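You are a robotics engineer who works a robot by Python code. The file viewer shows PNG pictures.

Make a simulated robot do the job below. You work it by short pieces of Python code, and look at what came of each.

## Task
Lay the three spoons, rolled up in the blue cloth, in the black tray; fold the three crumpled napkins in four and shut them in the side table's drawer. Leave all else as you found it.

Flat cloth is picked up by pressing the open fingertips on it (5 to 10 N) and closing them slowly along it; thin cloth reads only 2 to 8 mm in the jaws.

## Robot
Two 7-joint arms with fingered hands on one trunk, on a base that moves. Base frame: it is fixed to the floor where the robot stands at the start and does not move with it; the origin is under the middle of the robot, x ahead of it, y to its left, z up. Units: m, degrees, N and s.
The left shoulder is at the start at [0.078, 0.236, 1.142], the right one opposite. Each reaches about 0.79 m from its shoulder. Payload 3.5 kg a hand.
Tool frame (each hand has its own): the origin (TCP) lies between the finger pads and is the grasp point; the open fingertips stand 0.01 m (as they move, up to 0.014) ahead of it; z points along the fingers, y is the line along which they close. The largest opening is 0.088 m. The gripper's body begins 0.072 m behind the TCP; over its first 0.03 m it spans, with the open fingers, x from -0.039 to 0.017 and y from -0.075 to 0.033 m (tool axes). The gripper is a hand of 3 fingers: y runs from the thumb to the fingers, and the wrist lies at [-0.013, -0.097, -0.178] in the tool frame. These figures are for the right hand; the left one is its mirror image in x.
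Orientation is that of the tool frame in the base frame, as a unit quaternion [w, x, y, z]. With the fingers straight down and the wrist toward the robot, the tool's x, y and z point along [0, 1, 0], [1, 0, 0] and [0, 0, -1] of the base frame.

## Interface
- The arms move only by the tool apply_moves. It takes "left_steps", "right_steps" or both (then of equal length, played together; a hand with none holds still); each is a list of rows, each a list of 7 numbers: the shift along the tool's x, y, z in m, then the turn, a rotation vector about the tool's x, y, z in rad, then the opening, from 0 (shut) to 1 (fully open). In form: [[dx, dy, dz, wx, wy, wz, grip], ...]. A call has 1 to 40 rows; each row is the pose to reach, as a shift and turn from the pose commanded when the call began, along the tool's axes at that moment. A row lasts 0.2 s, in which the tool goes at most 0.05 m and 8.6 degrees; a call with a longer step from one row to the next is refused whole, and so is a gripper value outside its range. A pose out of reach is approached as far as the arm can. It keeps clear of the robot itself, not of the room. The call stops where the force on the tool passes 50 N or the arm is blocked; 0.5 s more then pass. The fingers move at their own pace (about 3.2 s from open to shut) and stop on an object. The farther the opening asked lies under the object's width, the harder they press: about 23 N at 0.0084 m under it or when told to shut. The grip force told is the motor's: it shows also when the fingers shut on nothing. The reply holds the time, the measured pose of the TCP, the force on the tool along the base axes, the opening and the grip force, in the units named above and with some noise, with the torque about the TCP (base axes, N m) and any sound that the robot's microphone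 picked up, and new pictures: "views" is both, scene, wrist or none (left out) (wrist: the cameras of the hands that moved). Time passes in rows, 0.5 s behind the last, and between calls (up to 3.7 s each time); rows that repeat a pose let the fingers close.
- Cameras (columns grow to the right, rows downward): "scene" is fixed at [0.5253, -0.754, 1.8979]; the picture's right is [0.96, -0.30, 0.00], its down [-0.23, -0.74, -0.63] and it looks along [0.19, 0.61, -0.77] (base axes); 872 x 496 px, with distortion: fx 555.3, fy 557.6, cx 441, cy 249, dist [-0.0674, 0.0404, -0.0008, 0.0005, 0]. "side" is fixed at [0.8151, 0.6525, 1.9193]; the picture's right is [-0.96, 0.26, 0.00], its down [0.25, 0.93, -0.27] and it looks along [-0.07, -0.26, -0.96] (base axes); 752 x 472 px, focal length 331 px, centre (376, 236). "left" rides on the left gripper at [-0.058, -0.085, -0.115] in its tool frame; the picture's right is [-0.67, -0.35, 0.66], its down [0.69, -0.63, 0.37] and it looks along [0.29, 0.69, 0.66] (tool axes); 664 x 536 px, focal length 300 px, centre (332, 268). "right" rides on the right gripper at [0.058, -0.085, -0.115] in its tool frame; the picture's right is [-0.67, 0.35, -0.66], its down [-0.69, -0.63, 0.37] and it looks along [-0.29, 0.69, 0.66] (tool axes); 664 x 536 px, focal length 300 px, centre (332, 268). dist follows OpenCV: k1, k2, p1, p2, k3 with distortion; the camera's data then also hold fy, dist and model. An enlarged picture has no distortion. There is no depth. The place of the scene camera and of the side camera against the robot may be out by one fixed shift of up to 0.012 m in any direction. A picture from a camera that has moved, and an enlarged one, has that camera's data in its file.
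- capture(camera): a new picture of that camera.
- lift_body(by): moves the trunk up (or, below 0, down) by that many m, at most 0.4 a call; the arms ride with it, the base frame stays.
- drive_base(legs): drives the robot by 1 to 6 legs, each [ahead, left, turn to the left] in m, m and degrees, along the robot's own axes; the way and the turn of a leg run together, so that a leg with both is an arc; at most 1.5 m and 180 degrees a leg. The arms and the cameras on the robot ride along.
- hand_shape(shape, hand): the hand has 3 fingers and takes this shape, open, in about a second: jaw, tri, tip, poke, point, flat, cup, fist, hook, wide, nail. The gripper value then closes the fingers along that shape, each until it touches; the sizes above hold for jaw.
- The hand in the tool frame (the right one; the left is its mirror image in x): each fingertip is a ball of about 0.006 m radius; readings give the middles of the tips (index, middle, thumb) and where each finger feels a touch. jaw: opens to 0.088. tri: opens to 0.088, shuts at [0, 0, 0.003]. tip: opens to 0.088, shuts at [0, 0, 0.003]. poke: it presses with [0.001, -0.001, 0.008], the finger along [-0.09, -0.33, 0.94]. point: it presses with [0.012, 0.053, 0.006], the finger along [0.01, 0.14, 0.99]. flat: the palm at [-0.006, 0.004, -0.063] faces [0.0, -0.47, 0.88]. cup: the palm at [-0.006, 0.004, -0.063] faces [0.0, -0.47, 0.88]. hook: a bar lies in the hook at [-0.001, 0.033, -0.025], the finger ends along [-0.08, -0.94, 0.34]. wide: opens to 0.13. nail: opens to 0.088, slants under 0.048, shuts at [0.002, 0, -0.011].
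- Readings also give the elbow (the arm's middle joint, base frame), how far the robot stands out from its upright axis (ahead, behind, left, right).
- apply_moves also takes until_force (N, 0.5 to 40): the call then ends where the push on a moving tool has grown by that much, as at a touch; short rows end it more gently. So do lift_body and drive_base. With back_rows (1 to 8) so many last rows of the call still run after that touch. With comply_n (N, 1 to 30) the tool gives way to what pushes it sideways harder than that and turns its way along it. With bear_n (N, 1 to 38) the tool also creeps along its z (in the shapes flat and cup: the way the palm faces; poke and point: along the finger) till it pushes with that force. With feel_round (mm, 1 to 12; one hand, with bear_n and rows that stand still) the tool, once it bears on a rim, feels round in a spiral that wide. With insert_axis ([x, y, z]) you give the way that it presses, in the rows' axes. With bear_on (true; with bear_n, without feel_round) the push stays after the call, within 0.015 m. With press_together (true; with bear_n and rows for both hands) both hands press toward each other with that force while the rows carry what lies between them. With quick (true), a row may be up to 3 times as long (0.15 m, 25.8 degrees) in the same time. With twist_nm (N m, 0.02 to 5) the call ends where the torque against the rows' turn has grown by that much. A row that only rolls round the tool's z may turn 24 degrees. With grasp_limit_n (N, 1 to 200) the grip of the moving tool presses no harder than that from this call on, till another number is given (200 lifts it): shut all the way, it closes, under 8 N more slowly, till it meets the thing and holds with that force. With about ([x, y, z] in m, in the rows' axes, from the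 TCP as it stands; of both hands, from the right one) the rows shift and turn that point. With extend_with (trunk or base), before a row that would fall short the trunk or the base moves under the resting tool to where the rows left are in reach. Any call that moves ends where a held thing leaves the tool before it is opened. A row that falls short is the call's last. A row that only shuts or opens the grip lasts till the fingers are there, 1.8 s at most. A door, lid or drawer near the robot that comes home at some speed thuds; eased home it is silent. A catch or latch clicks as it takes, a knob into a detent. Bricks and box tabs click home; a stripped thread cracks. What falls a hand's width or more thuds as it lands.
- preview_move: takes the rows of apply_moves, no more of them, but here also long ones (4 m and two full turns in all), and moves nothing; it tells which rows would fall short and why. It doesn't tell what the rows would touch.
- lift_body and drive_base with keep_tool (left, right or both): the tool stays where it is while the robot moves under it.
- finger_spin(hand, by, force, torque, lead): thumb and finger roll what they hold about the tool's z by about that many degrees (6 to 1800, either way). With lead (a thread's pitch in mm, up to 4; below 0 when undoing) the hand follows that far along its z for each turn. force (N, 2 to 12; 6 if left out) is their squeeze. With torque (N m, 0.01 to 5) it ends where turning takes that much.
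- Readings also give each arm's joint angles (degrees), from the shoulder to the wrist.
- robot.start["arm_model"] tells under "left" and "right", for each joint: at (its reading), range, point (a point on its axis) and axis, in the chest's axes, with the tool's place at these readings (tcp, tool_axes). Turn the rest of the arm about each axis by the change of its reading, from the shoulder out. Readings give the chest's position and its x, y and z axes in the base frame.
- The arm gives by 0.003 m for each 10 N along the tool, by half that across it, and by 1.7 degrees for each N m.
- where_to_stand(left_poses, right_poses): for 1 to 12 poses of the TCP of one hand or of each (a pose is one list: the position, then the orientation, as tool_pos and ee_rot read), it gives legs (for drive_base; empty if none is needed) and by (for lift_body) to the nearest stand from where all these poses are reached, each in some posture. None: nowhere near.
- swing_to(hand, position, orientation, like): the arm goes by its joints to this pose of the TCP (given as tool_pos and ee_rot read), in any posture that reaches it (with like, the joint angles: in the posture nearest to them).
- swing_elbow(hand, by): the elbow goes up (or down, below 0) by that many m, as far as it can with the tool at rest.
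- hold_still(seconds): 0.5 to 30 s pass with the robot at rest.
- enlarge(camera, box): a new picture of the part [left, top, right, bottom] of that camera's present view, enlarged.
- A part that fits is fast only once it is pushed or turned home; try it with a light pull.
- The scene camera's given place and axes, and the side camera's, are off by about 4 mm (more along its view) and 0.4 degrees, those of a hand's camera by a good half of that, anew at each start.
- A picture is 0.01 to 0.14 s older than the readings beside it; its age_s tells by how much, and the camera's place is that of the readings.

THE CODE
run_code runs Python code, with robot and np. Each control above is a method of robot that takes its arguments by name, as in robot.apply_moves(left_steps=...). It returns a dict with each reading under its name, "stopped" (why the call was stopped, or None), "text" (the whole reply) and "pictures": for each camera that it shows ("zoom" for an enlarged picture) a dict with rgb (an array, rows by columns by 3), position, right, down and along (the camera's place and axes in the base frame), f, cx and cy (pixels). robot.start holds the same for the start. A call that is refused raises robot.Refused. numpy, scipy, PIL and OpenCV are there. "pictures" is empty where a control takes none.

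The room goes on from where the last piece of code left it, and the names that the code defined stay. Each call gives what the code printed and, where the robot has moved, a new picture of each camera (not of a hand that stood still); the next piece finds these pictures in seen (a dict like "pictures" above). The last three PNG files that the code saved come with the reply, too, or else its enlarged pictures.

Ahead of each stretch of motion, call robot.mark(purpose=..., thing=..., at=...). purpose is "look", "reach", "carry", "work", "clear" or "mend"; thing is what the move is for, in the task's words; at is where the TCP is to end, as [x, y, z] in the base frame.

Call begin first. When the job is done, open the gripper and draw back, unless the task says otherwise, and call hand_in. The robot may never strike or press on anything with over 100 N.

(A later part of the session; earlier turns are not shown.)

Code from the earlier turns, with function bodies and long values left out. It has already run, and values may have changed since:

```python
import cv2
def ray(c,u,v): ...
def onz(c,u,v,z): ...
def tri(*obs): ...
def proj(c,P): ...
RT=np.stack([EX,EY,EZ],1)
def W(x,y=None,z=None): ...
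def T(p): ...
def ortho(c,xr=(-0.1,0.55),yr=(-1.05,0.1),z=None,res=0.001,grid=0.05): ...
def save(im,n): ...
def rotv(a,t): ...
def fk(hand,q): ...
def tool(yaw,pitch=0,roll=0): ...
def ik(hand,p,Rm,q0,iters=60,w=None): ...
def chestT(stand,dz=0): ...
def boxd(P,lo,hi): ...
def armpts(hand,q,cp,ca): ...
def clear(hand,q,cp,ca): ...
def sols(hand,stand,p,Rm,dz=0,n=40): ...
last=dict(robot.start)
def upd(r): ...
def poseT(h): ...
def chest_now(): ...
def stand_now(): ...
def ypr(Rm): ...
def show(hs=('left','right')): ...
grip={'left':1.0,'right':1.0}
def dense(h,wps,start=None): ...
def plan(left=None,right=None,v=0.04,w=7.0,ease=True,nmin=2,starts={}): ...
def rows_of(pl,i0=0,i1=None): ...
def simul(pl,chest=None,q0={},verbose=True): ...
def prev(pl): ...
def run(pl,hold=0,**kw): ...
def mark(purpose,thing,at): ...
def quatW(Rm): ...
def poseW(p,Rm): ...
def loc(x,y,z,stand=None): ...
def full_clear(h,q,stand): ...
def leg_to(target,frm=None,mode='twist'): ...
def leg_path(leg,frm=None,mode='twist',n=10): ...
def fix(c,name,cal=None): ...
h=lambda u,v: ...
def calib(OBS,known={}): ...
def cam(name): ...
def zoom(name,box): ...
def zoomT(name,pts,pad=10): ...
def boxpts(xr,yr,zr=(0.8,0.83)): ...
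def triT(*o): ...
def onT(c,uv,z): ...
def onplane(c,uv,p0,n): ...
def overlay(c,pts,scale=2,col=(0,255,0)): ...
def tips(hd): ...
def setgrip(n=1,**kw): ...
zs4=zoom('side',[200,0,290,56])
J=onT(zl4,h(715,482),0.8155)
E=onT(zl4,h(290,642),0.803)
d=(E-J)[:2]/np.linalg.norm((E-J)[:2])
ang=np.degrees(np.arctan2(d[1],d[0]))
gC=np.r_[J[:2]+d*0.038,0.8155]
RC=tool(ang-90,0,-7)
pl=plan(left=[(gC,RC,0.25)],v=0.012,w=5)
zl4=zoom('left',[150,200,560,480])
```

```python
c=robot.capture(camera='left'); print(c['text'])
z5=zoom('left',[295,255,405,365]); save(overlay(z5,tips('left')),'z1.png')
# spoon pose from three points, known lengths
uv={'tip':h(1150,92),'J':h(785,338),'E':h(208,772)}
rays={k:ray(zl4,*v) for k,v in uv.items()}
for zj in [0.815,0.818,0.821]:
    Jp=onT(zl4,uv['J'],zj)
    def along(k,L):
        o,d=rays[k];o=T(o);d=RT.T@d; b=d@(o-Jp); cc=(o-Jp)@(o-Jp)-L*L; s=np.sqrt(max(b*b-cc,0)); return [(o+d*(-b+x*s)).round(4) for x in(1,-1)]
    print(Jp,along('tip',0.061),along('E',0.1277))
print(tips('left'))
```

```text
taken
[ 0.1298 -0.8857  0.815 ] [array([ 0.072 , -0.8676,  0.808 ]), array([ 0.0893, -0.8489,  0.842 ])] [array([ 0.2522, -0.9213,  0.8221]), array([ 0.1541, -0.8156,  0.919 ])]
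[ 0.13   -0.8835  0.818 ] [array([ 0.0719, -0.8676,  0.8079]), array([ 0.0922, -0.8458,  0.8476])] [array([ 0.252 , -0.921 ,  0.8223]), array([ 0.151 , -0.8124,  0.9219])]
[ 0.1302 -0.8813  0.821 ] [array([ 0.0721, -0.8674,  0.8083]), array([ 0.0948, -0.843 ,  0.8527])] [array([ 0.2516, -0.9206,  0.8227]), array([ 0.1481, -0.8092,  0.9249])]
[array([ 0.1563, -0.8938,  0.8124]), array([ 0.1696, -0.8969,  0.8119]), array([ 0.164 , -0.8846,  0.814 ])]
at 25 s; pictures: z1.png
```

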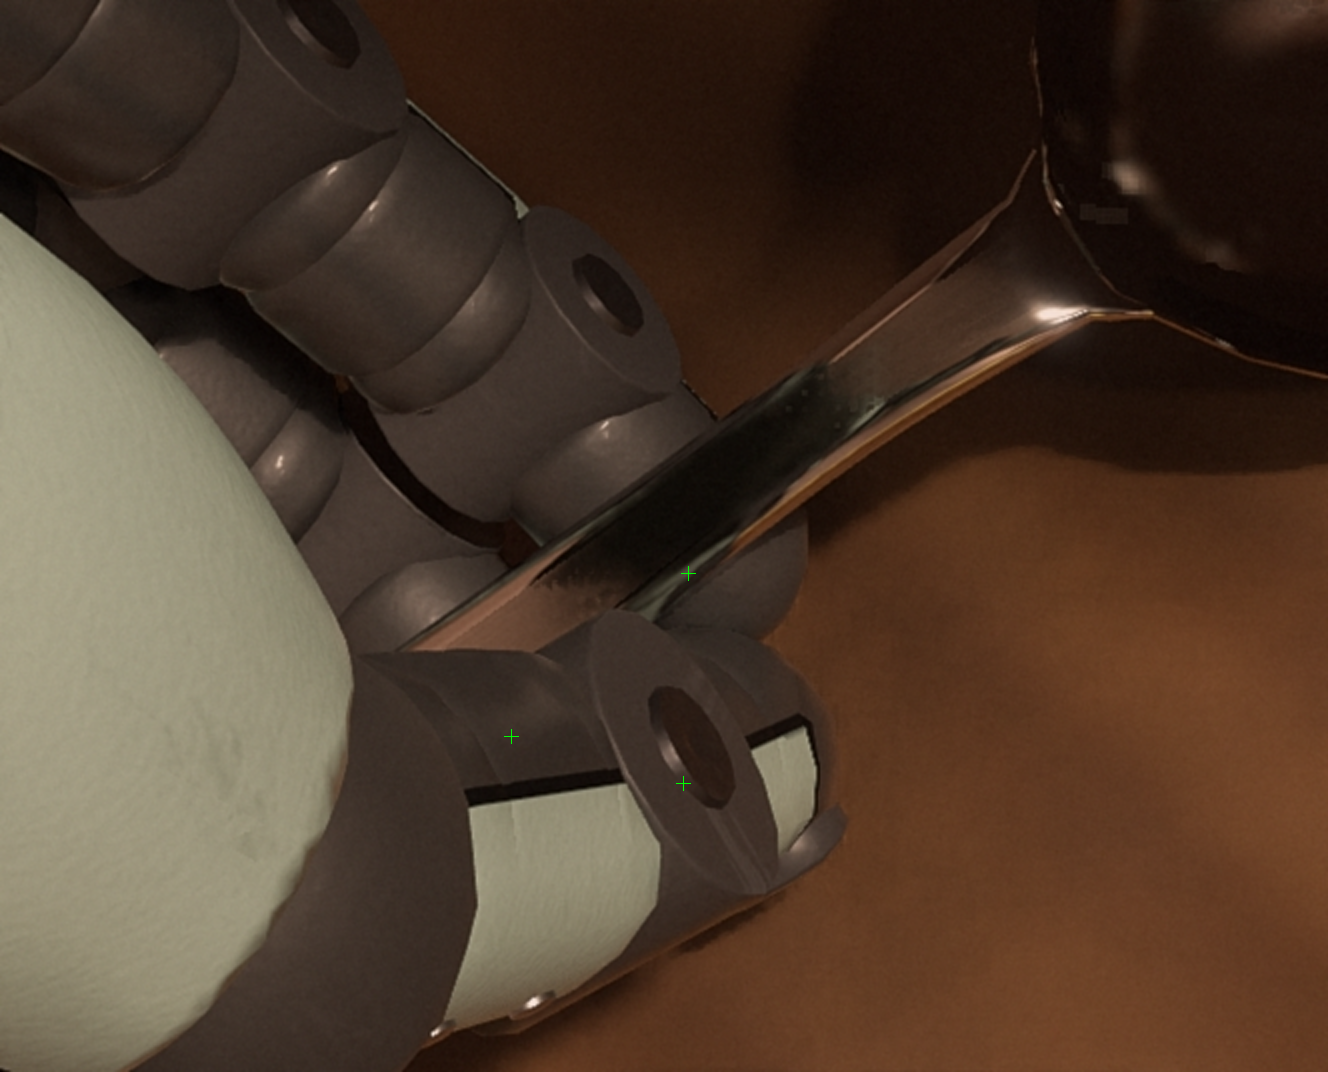

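```python
p,Rm=poseT('left')
RC=tool(-106,6,-6)
gC=np.array([0.1635,-0.8915,0.8185])
pl=plan(left=[(gC,RC,0.16)],v=0.004,w=2.5); simul(pl)
r=run(pl,hold=2); show(['left']); print(last['left_fingertips'])
zl4=zoom('left',[150,170,560,480])
save(overlay(zl4,tips('left')),'z1.png')
z5=zoom('left',[295,255,405,365]); save(overlay(z5,tips('left')),'z2.png'); print(tips('left'))
```

```text
left rows 5 bad [0, 1, 2] {'book': 0.122, 'table': 0.054, 'wall': 0.097, 'thermos': 0.506} q end [ 71.  38. -48.  24. 120. -56. -32.] elb [ 0.12 -0.53  1.05] max dq 8.0
t 27.3 stand [ -0.287  -0.268 -77.1  ] stopped None
left [ 0.1625 -0.8894  0.8192] ypr [-105.9    6.1   -5.9] w 0.0126 gf 0.1 F [-1.3 -0.3 -1.9] q [68, 40, -44, 32, 113, -56, -27] elb [ 0.13 -0.52  1.04] {'book': 0.16, 'table': 0.058, 'wall': 0.109, 'thermos': 0.505}
  | left joints allow a turn about the tool's z of: [0.0, -100.0]
[[-0.0053, 0.0115, 0.0031], [0.0093, 0.0131, 0.0024], [0.0002, -0.0137, 0.0028]]
[array([ 0.154 , -0.8991,  0.8179]), array([ 0.1676, -0.9047,  0.8173]), array([ 0.1661, -0.8766,  0.815 ])]
at 27 s; pictures: scene, left, side, z1.png, z2.png
```

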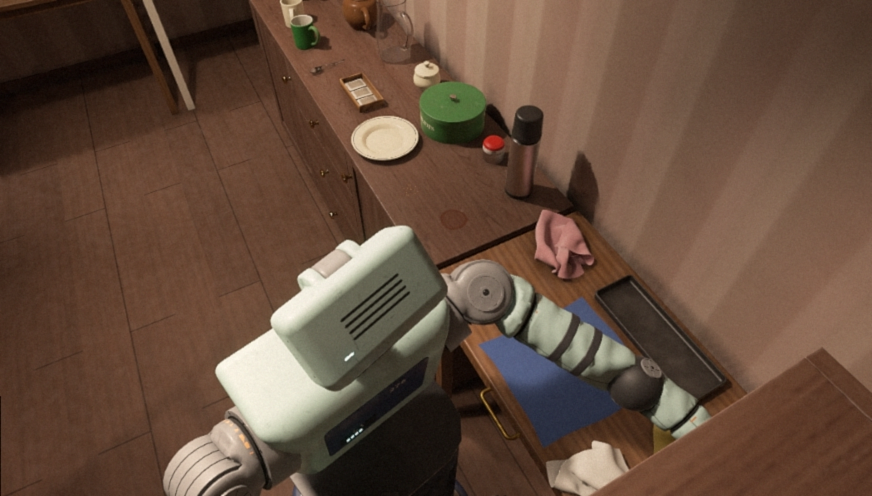

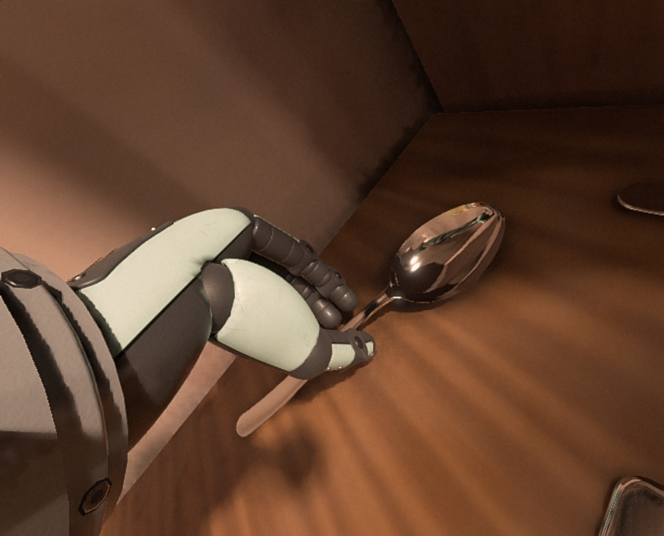

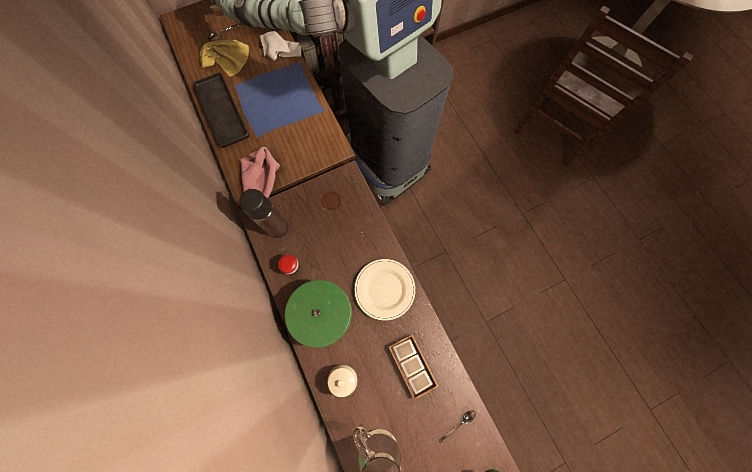

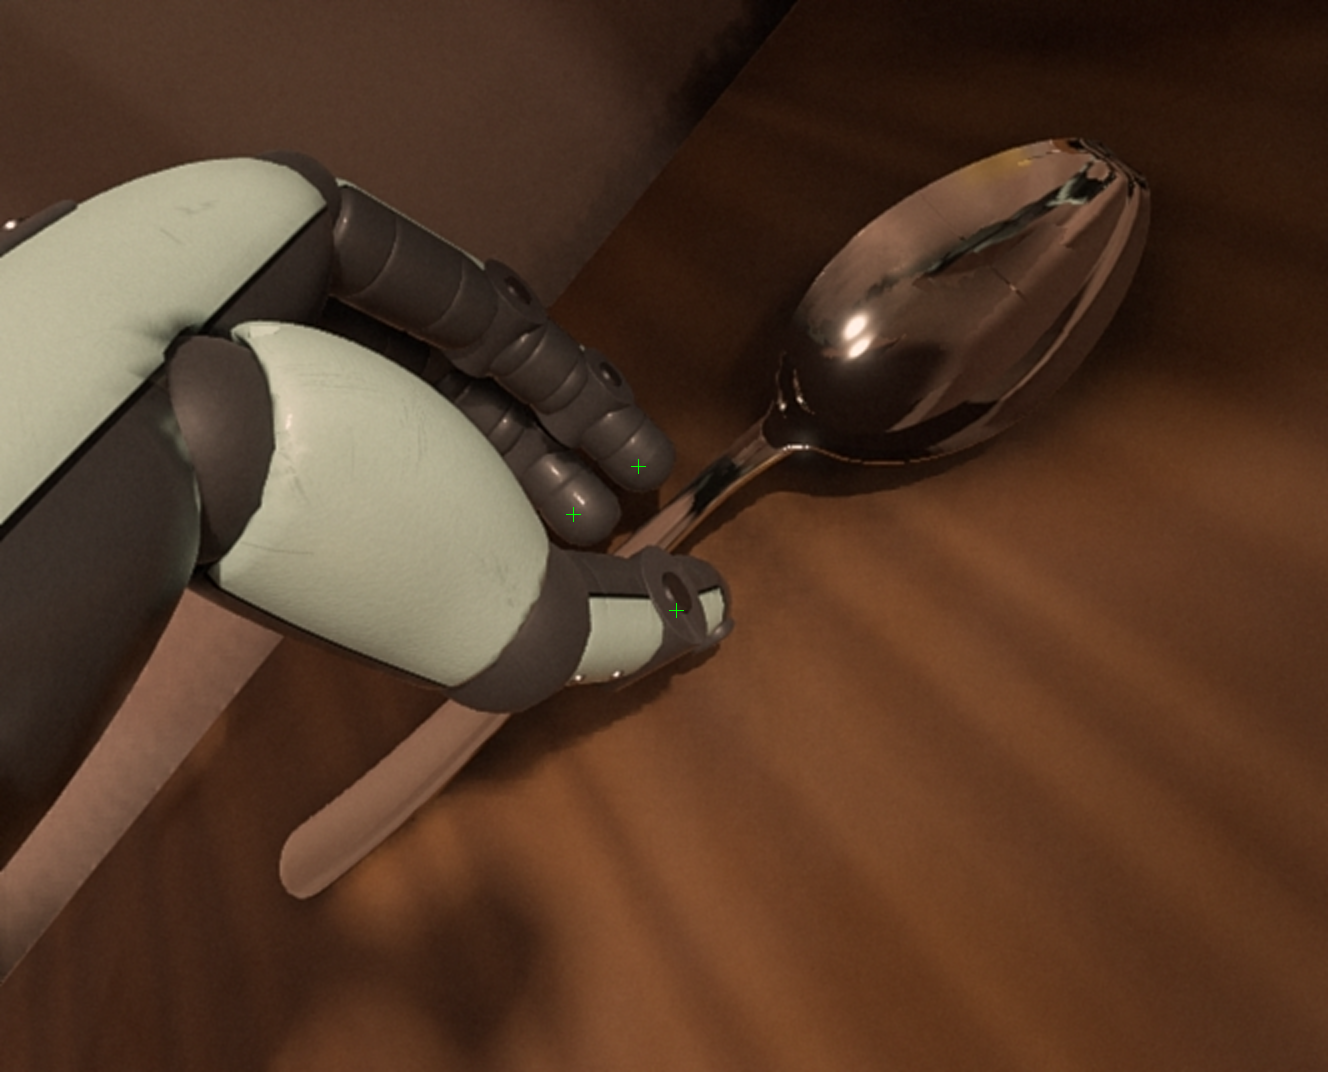

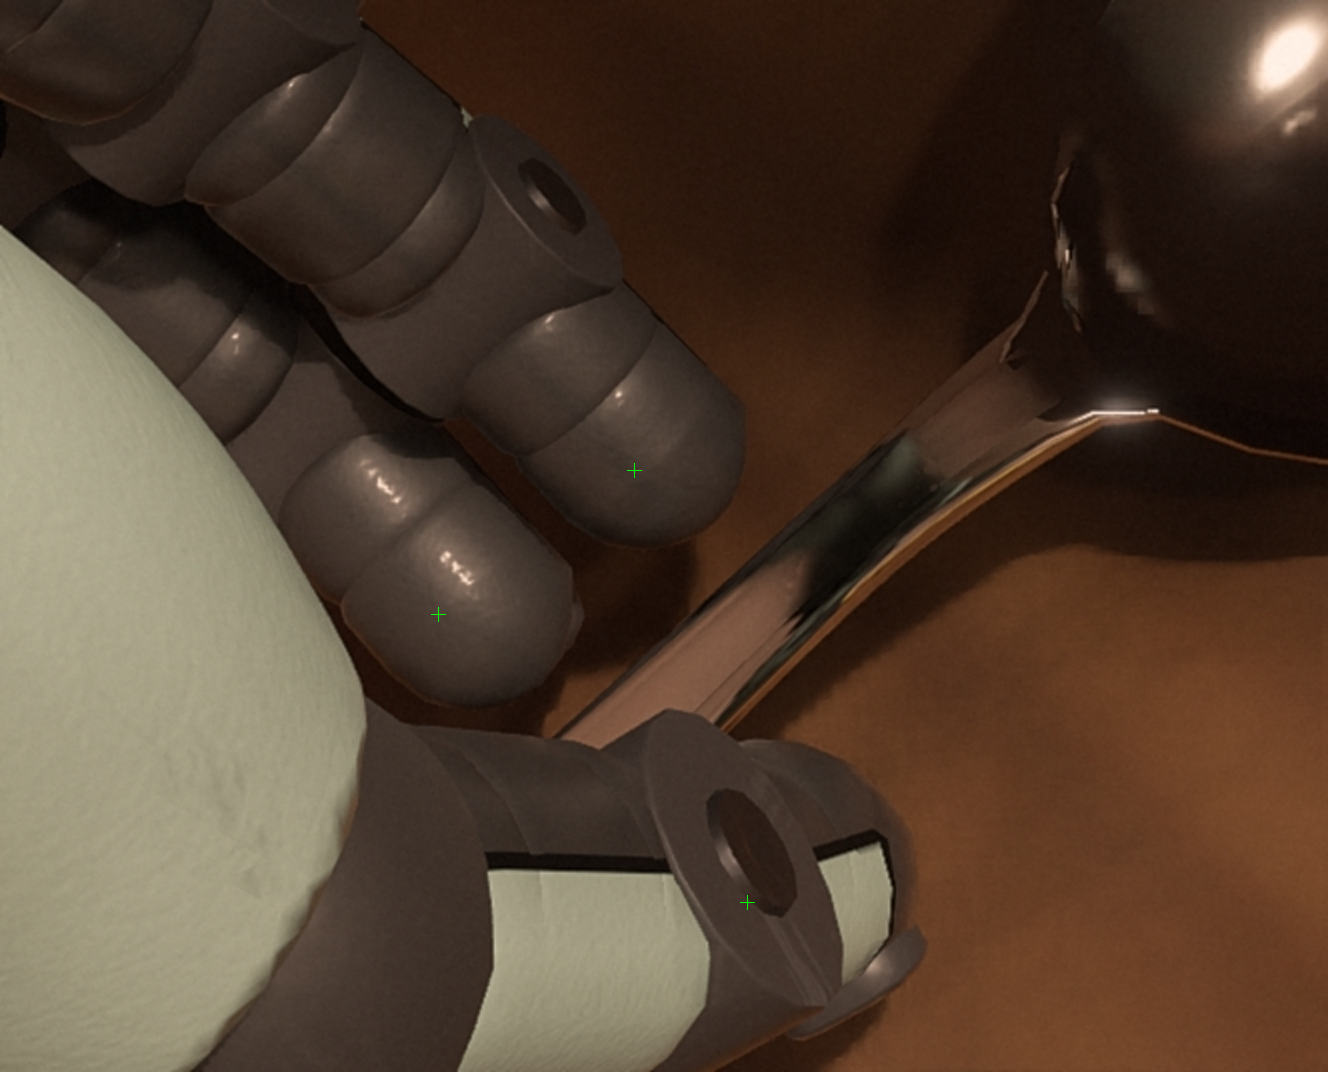

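```python
J=onT(zl4,h(778,425),0.8156); E=onT(zl4,h(287,885),0.8025); Tp=onT(zl4,h(1120,152),0.8158); print(J,E,Tp)
d=(E-Tp); d[2]=0; d/=np.linalg.norm(d); n=np.array([-d[1],d[0],0]); print(np.degrees(np.arctan2(d[1],d[0])),(J-Tp)@n)
for uv in [(1060,355),(980,420),(900,490),(800,575),(700,665),(640,720)]:
    p=onplane(z5,h(*uv),Tp,n); print(round((p-J)@d,4),round(p[2],4))
for uv in [(480,712),(420,765),(350,825)]:
    p=onplane(zl4,h(*uv),Tp,n); print(round((p-J)@d,4),round(p[2],4))
for t in tips('left'): print('tip',round((t-J)@d,4),round((t-Tp)@n,4),round(t[2],4))
```

```text
[ 0.1349 -0.8832  0.8156] [ 0.259  -0.9175  0.8025] [ 0.076  -0.866   0.8158]
-15.716441156727669 -0.0006767442394172797
-0.0 0.8156
0.0053 0.8156
0.0109 0.8153
0.0179 0.815
0.0254 0.8144
0.0299 0.814
0.0729 0.807
0.0892 0.8059
0.1086 0.8049
tip 0.0227 -0.0108 0.8179
tip 0.0373 -0.0125 0.8173
tip 0.0283 0.0142 0.815
at 27 s; pictures: none, as the robot has not moved
```

```python
p,Rm=poseT('left')
RC=tool(-105.8,5,-8.5); gC=p+n*(-0.0023)+[0,0,-0.0022]
pl=plan(left=[(gC,RC,0.16)],v=0.004,w=2.5)
rw=rows_of(pl); rw['left_steps']+= [rw['left_steps'][-1][:6]+[0.16]]+[rw['left_steps'][-1][:6]+[0.035]]*3
r=upd(robot.apply_moves(**rw,grasp_limit_n=8)); grip['left']=0.035
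show(['left']); print(last['left_fingertips'],tips('left'))
z5=zoom('left',[295,255,405,365]); save(overlay(z5,tips('left')),'z2.png')
```

```text
t 29.6 stand [ -0.287  -0.268 -77.1  ] stopped None
left [ 0.1608 -0.8911  0.8161] ypr [-105.8    5.2   -8.7] w 0.005 gf 0.9 F [-2.   1.  -1.4] q [76, 31, -38, 6, 118, -63, -41] elb [ 0.09 -0.56  1.07] {'book': 0.129, 'table': 0.055, 'wall': 0.105, 'thermos': 0.507}
  | left joints allow a turn about the tool's z of: [0.0, 0.0]
[[-0.0053, 0.006, 0.0021], [0.0084, 0.0047, 0.0028], [-0.0001, -0.0006, 0.0003]] [array([ 0.1538, -0.8955,  0.8154]), array([ 0.167 , -0.8981,  0.8125]), array([ 0.1608, -0.8905,  0.8158])]
at 30 s; pictures: scene, left, side, z2.png
```

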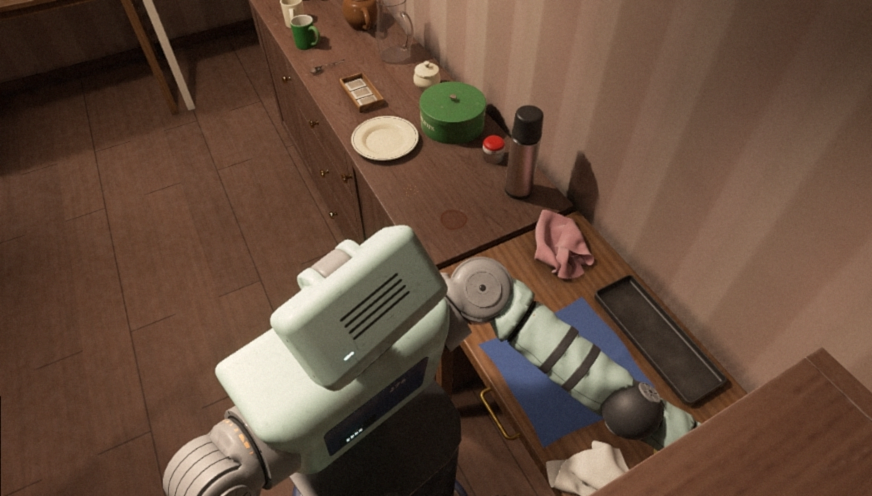

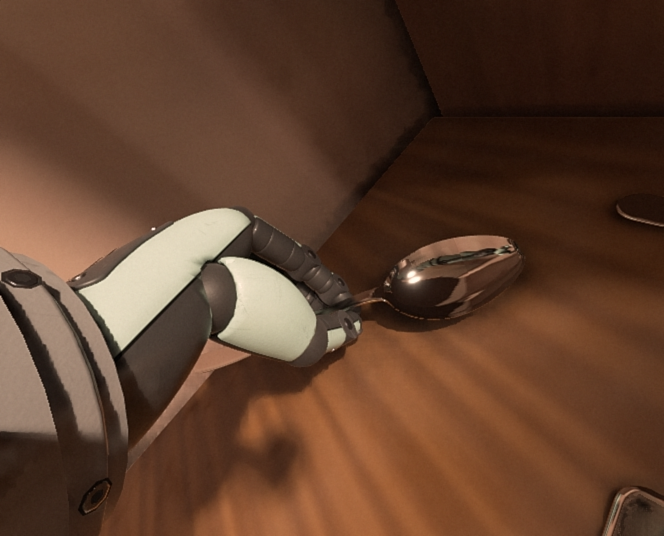

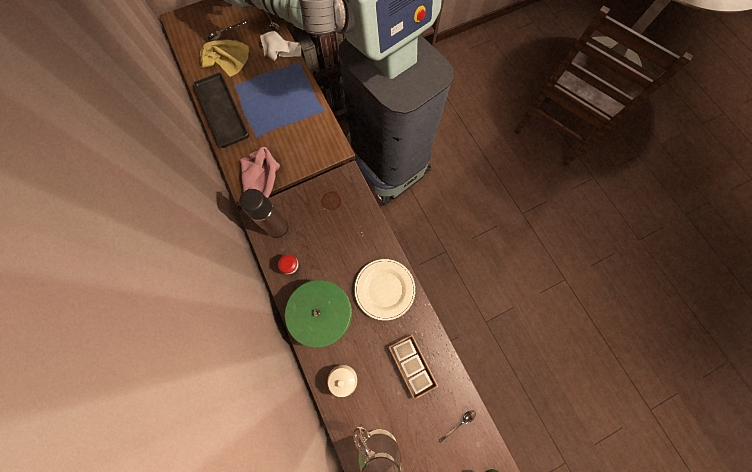

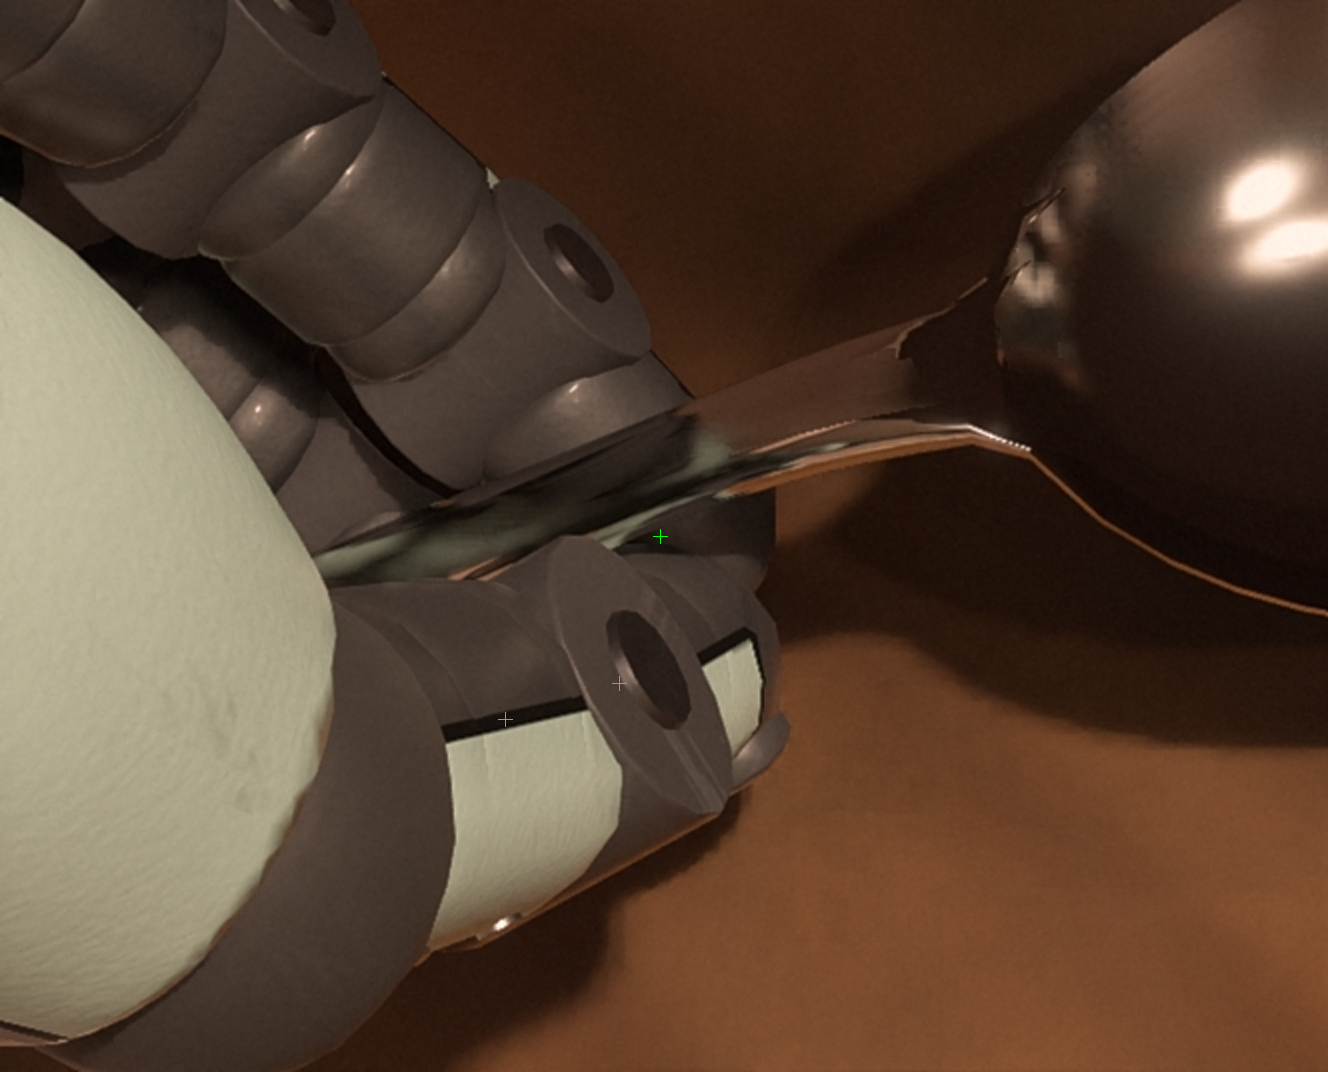

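```python
p,Rm=poseT('left')
mark('mend','the far spoon',p+[0,0.03,0])
pl=plan(left=[(p+[0.004,0.03,0.0],tool(-92,0,0),0.035)],v=0.008,w=4); simul(pl)
r=run(pl); show(['left'])
r=upd(robot.hand_shape(shape='nail',hand='left')); grip['left']=1.0; show(['left']); print(last['left_fingertips'])
zl4=zoom('left',[150,150,560,500])
save(overlay(zl4,tips('left')),'z1.png')
```

```text
left rows 6 bad [0, 1, 2, 3, 4, 5, 6] {'book': 0.118, 'table': 0.053, 'wall': -0.092, 'thermos': 0.075} q end [-64. 145.  47.   4.  24. 162.  68.] elb [ 0.19 -0.41  1.25] max dq 228.0
t 31.4 stand [ -0.287  -0.268 -77.1  ] stopped None
left [ 0.1652 -0.8603  0.8173] ypr [-91.8  -0.1   0.1] w 0.0018 gf 2.0 F [-2.1 -0.2 -0.8] q [66, 52, -61, 59, 88, -49, 19] elb [ 0.18 -0.48  1.06] {'book': 0.125, 'table': 0.059, 'wall': 0.133, 'thermos': 0.503}
  | left_touch: [-, -, [-0.0023, 0.0012, -0.0008]]
  | left joints allow a turn about the tool's z of: [30.0, -90.0]
t 32.3 stand [ -0.287  -0.268 -77.1  ] stopped None
left [ 0.1652 -0.861   0.8173] ypr [-91.9  -0.1   0. ] w 0.0781 gf 0.1 F [-1.9 -0.7  0.4] q [66, 52, -61, 59, 88, -49, 18] elb [ 0.18 -0.48  1.06] {'book': 0.126, 'table': 0.06, 'wall': 0.132, 'thermos': 0.503}
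[[0.0, 0.048, 0.0018], [0.0067, -0.0038, -0.0377], [0.0002, -0.0463, 0.002]]
at 33 s; pictures: scene, left, side, z1.png
```

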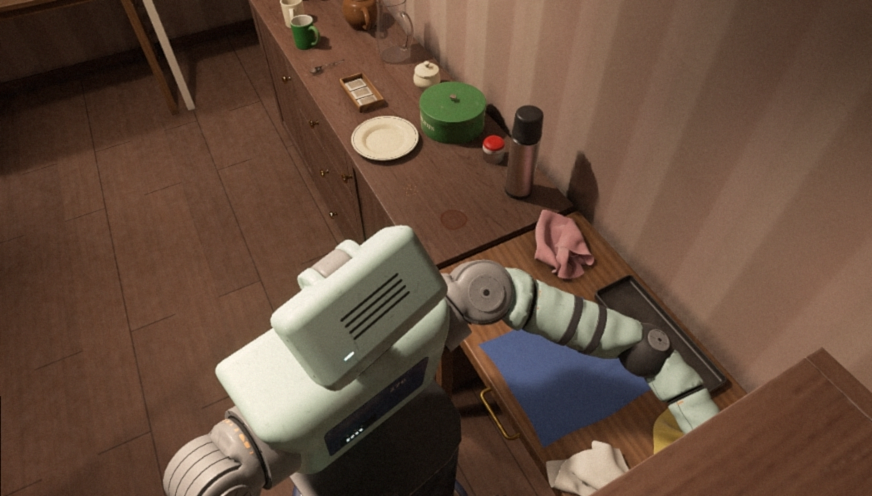

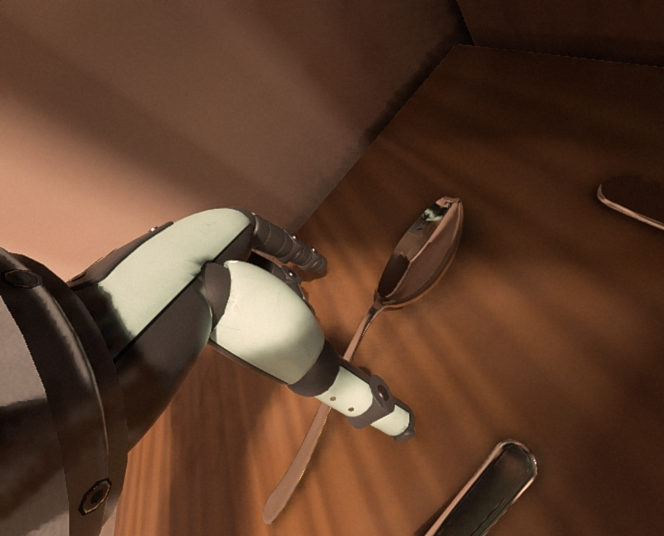

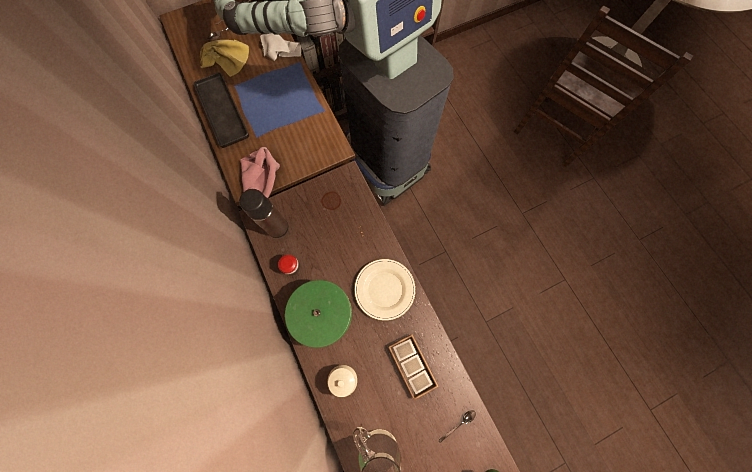

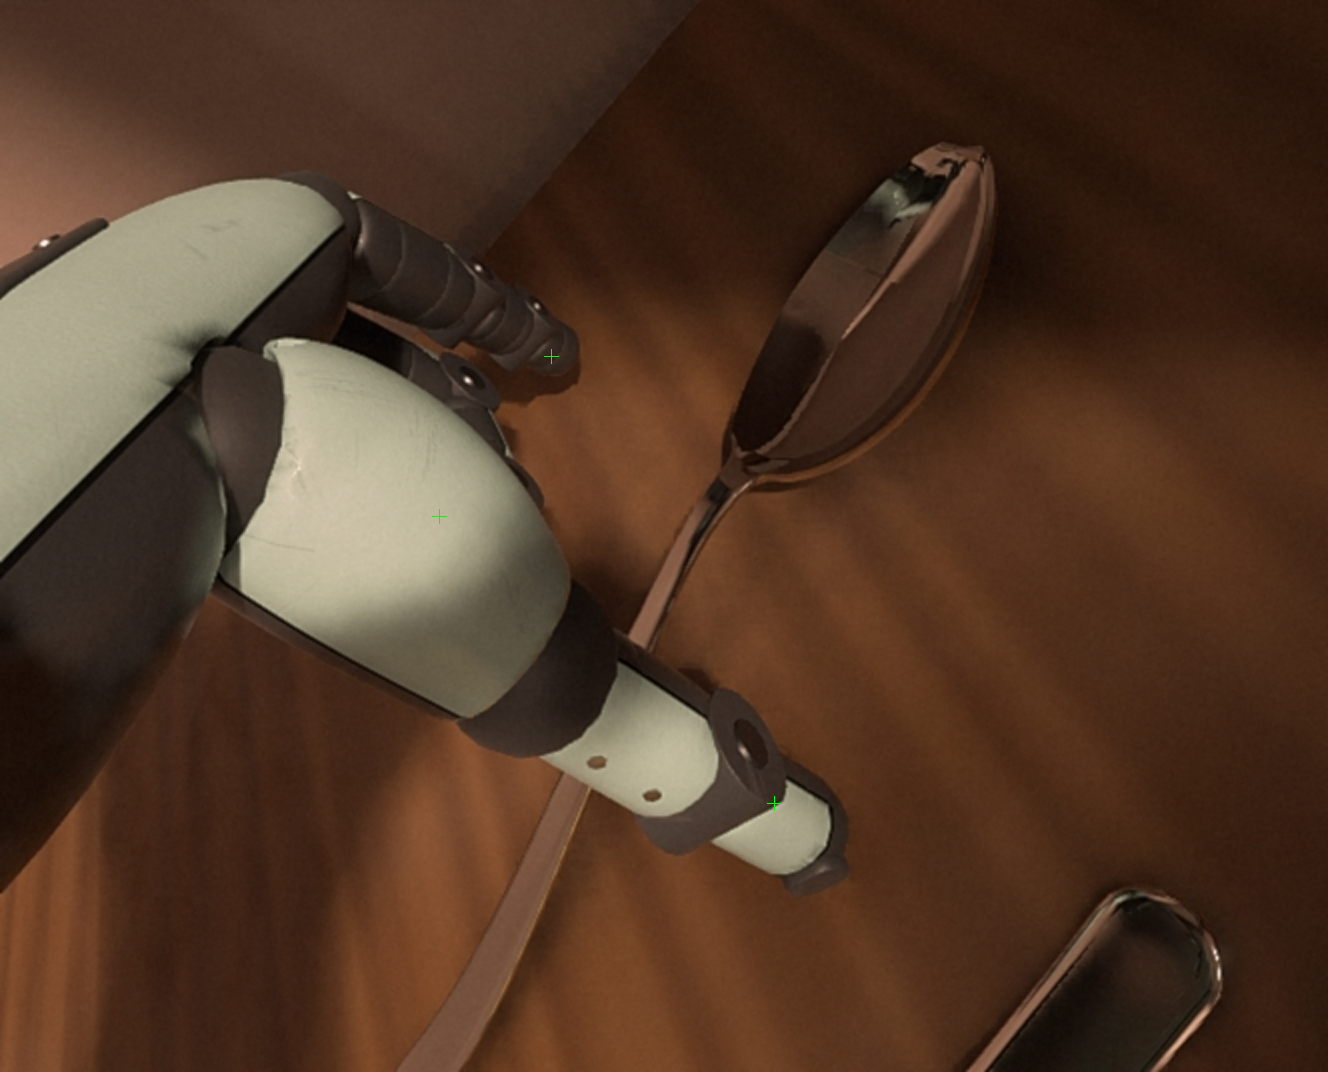

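```python
Lf=fix(seen['left'],'left')
J=onT(zl4,h(740,470),0.8156); Tp=onT(zl4,h(965,148),0.8158); E=onT(Lf,(267,522),0.8025); print(J,Tp,E)
d=(E-Tp); d[2]=0; d/=np.linalg.norm(d); n=np.array([-d[1],d[0],0]); ang=np.degrees(np.arctan2(d[1],d[0])); print(ang,(J-Tp)@n)
gC=J+d*0.02; gC[2]=0.817
pl=plan(left=[(gC,tool(ang-90),0.25)],v=0.008,w=4); simul(pl)
rw=rows_of(pl); rw['left_steps']+=[rw['left_steps'][-1]]*4
r=upd(robot.apply_moves(**rw)); grip['left']=0.25
show(['left']); print(last['left_fingertips'],tips('left'))
z5=zoom('left',[270,230,420,380]); save(overlay(z5,tips('left')+[J+d*0.02-[0,0,0.001]]),'z2.png')
```

```text
[ 0.1446 -0.8564  0.8156] [ 0.0865 -0.8701  0.8158] [ 0.2667 -0.8159  0.8025]
16.735647421182634 -0.0036788783121408553
left rows 7 bad [] {'book': 0.099, 'table': 0.057, 'wall': 0.129, 'thermos': 0.502} q end [ 67.  54. -65.  67.  70. -54.  57.] elb [ 0.19 -0.48  1.06] max dq 7.0
t 35.9 stand [ -0.287  -0.268 -77.1  ] stopped None
left [ 0.164  -0.8512  0.8163] ypr [-73.6  -0.1  -0.1] w 0.0223 gf 0.1 F [-1.3 -1.8 -0.4] q [67, 54, -64, 68, 70, -55, 56] elb [ 0.19 -0.48  1.06] {'book': 0.1, 'table': 0.059, 'wall': 0.141, 'thermos': 0.502}
  | left joints allow a turn about the tool's z of: [60.0, -80.0]
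[[-0.0018, 0.0167, -0.0119], [0.0063, -0.0029, -0.039], [-0.0018, -0.0174, -0.012]] [array([ 0.167 , -0.8677,  0.8282]), array([ 0.1693, -0.8467,  0.8553]), array([ 0.1574, -0.835 ,  0.8283])]
at 36 s; pictures: scene, left, side, z2.png
```

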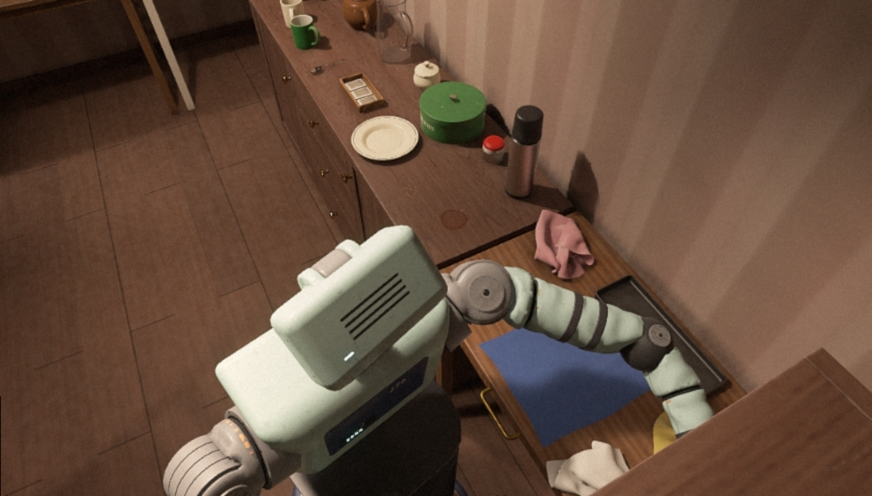

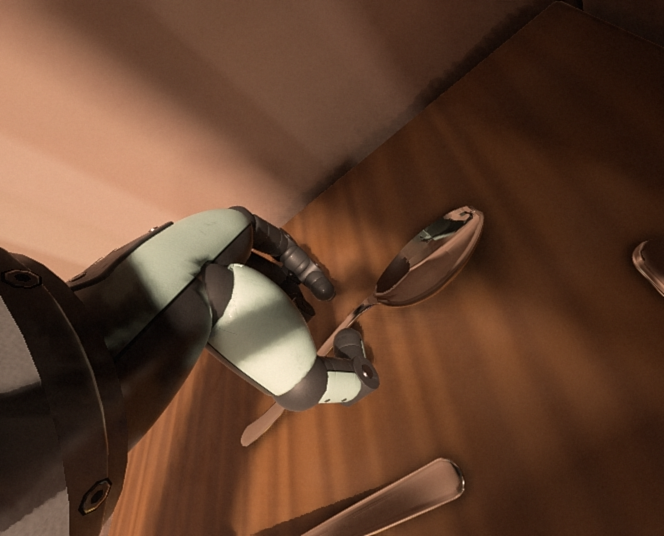

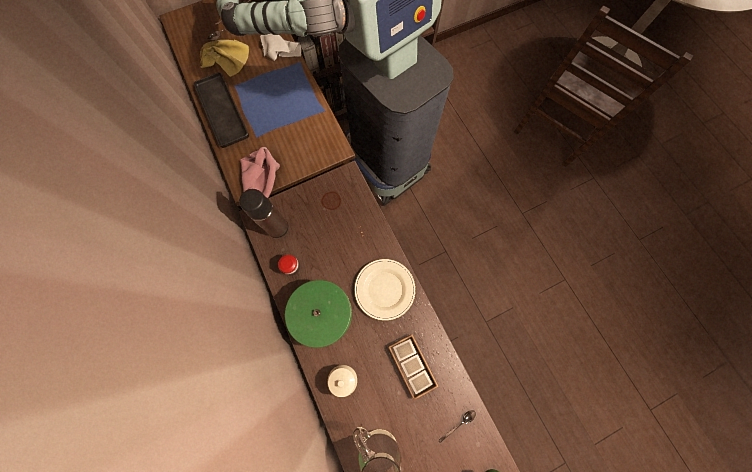

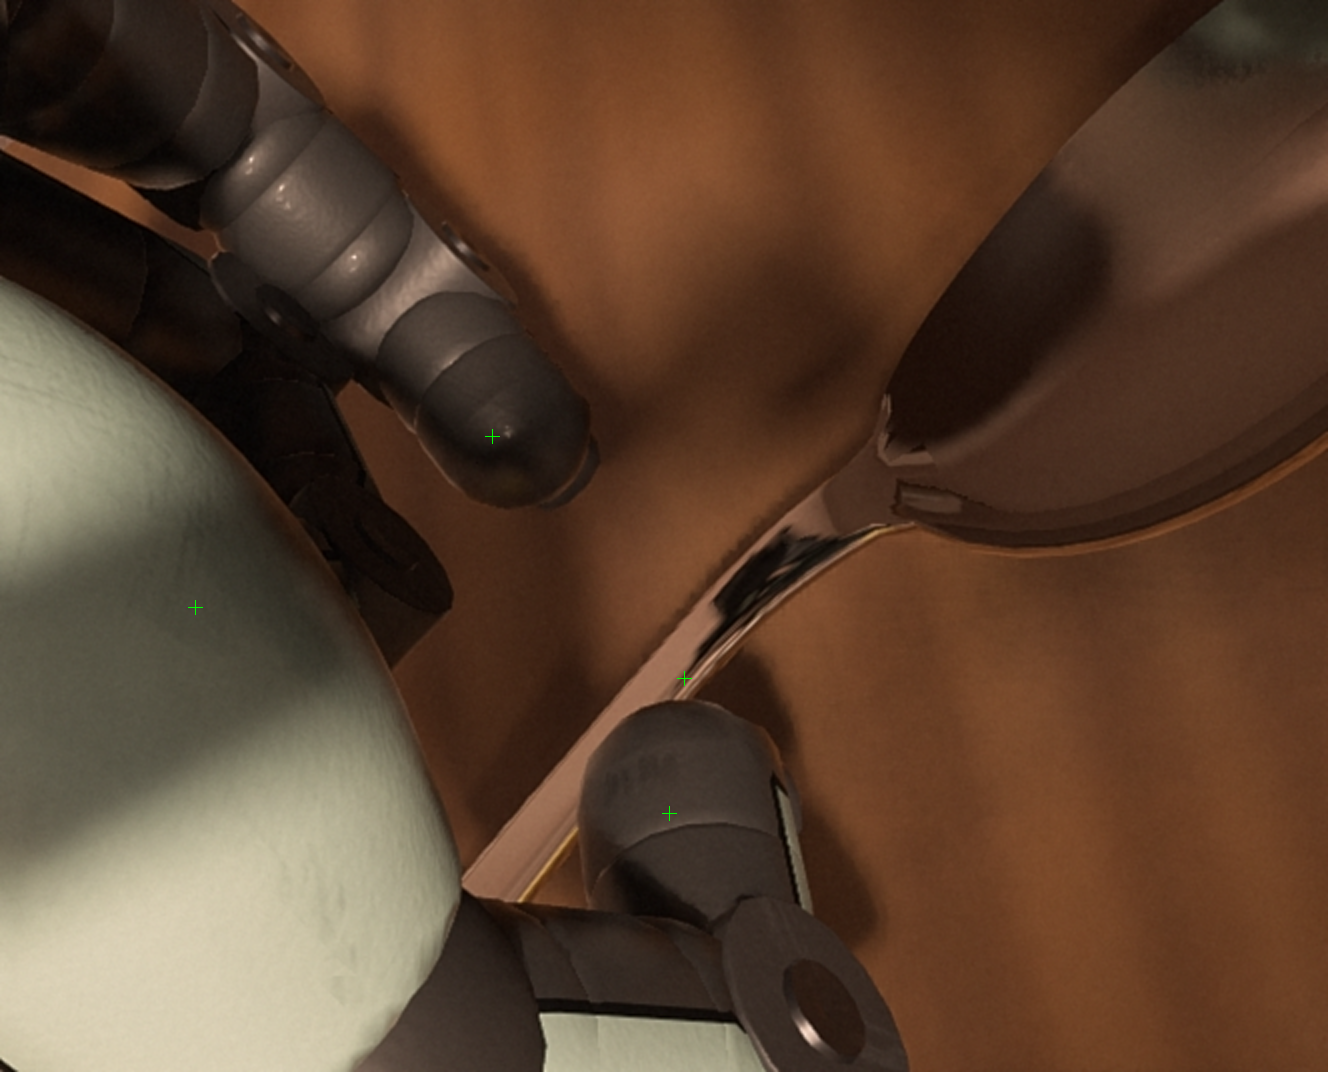

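```python
p,Rm=poseT('left')
gC=p+d*(-0.003)+n*(-0.0008); gC[2]=0.8048
pl=plan(left=[(gC,Rm,0.2)],v=0.006,w=4)
rw=rows_of(pl); e=rw['left_steps'][-1][:6]; rw['left_steps']+=[e+[0.2]]+[e+[0.0]]*3
r=upd(robot.apply_moves(**rw,grasp_limit_n=5)); grip['left']=0
show(['left']); print(last['left_fingertips'],tips('left'))
z5=zoom('left',[270,230,420,380]); save(overlay(z5,tips('left')),'z2.png')
```

```text
t 38.8 stand [ -0.287  -0.268 -77.1  ] stopped None
left [ 0.1615 -0.8532  0.8052] ypr [-73.6  -0.1  -0.1] w 0.0022 gf 4.9 F [-1.3  0.5  0.6] q [66, 53, -64, 66, 69, -54, 56] elb [ 0.18 -0.48  1.06] {'book': 0.097, 'table': 0.048, 'wall': 0.138, 'thermos': 0.502}
  | left_touch: [[-0.0033, 0.0011, -0.0114], -, [-0.0032, -0.0051, -0.0115]]
  | left joints allow a turn about the tool's z of: [50.0, -80.0]
[[-0.004, 0.0044, -0.0116], [0.0077, -0.003, -0.045], [-0.0023, -0.0099, -0.0116]] [array([ 0.159 , -0.8585,  0.8168]), array([ 0.1682, -0.8482,  0.8502]), array([ 0.1566, -0.8443,  0.8168])]
at 39 s; pictures: scene, left, side, z2.png
```

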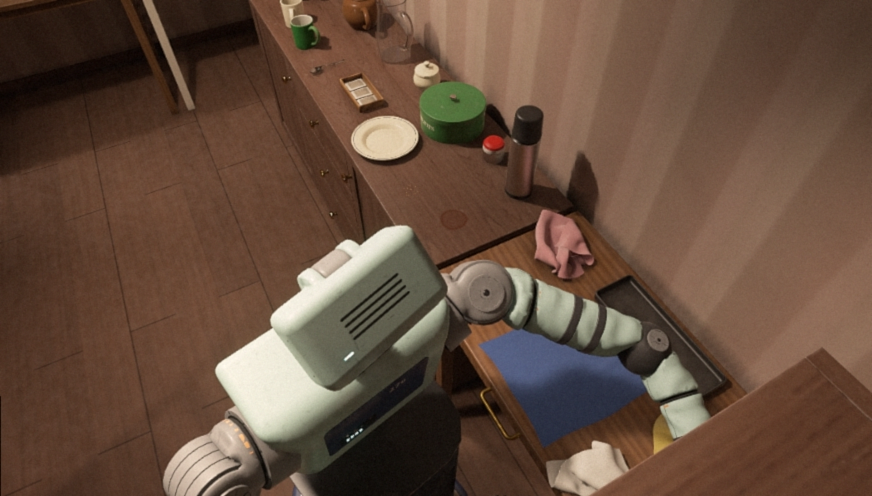

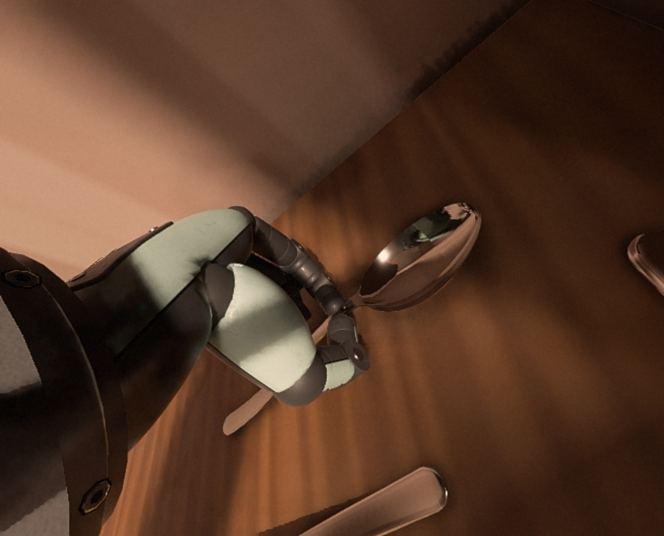

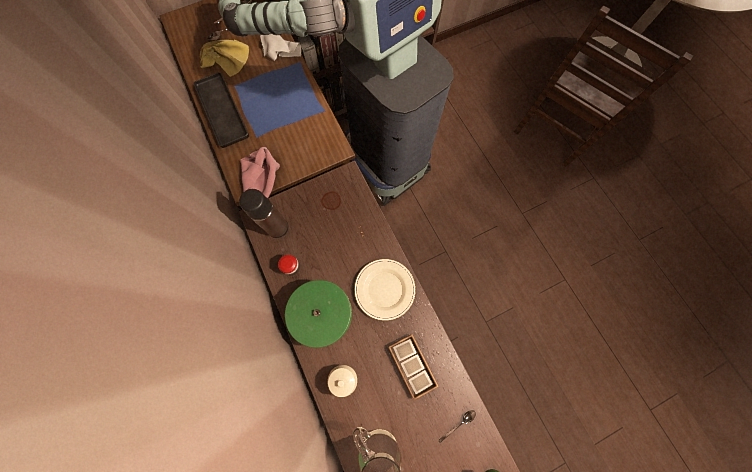

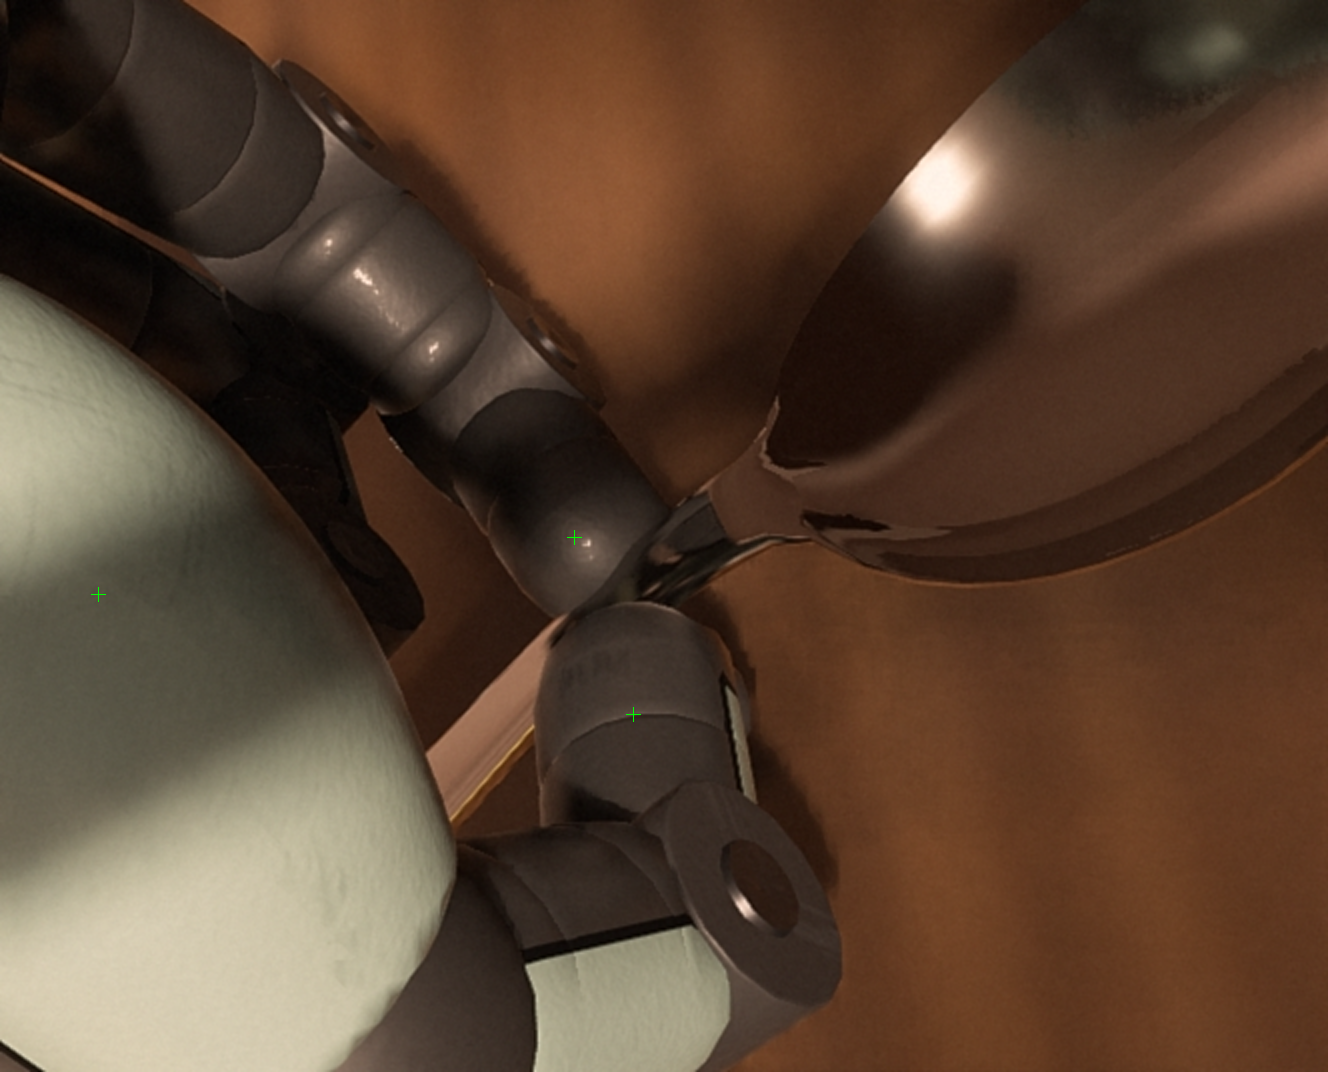

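```python
p,Rm=poseT('left')
mark('carry','the far spoon',(0.21,-0.335,0.81))
r=run(plan(left=[(p+[0,0,0.04],Rm,0)],v=0.008)); show(['left'])
zl4=zoom('left',[150,150,560,500])
save(overlay(zl4,tips('left')),'z1.png')
```

```text
t 40.5 stand [ -0.287  -0.268 -77.1  ] stopped None
left [ 0.1613 -0.853   0.8453] ypr [-73.6  -0.    0. ] w 0.0018 gf 5.1 F [-0.4  1.  -3.2] q [68, 56, -63, 71, 73, -59, 58] elb [ 0.19 -0.47  1.08] {'book': 0.096, 'table': 0.088, 'wall': 0.139, 'thermos': 0.502}
  | left_touch: [[-0.0033, 0.0011, -0.0106], -, [-0.0037, -0.0055, -0.011]]
  | left joints allow a turn about the tool's z of: [60.0, -80.0]
at 41 s; pictures: scene, left, side, z1.png
```

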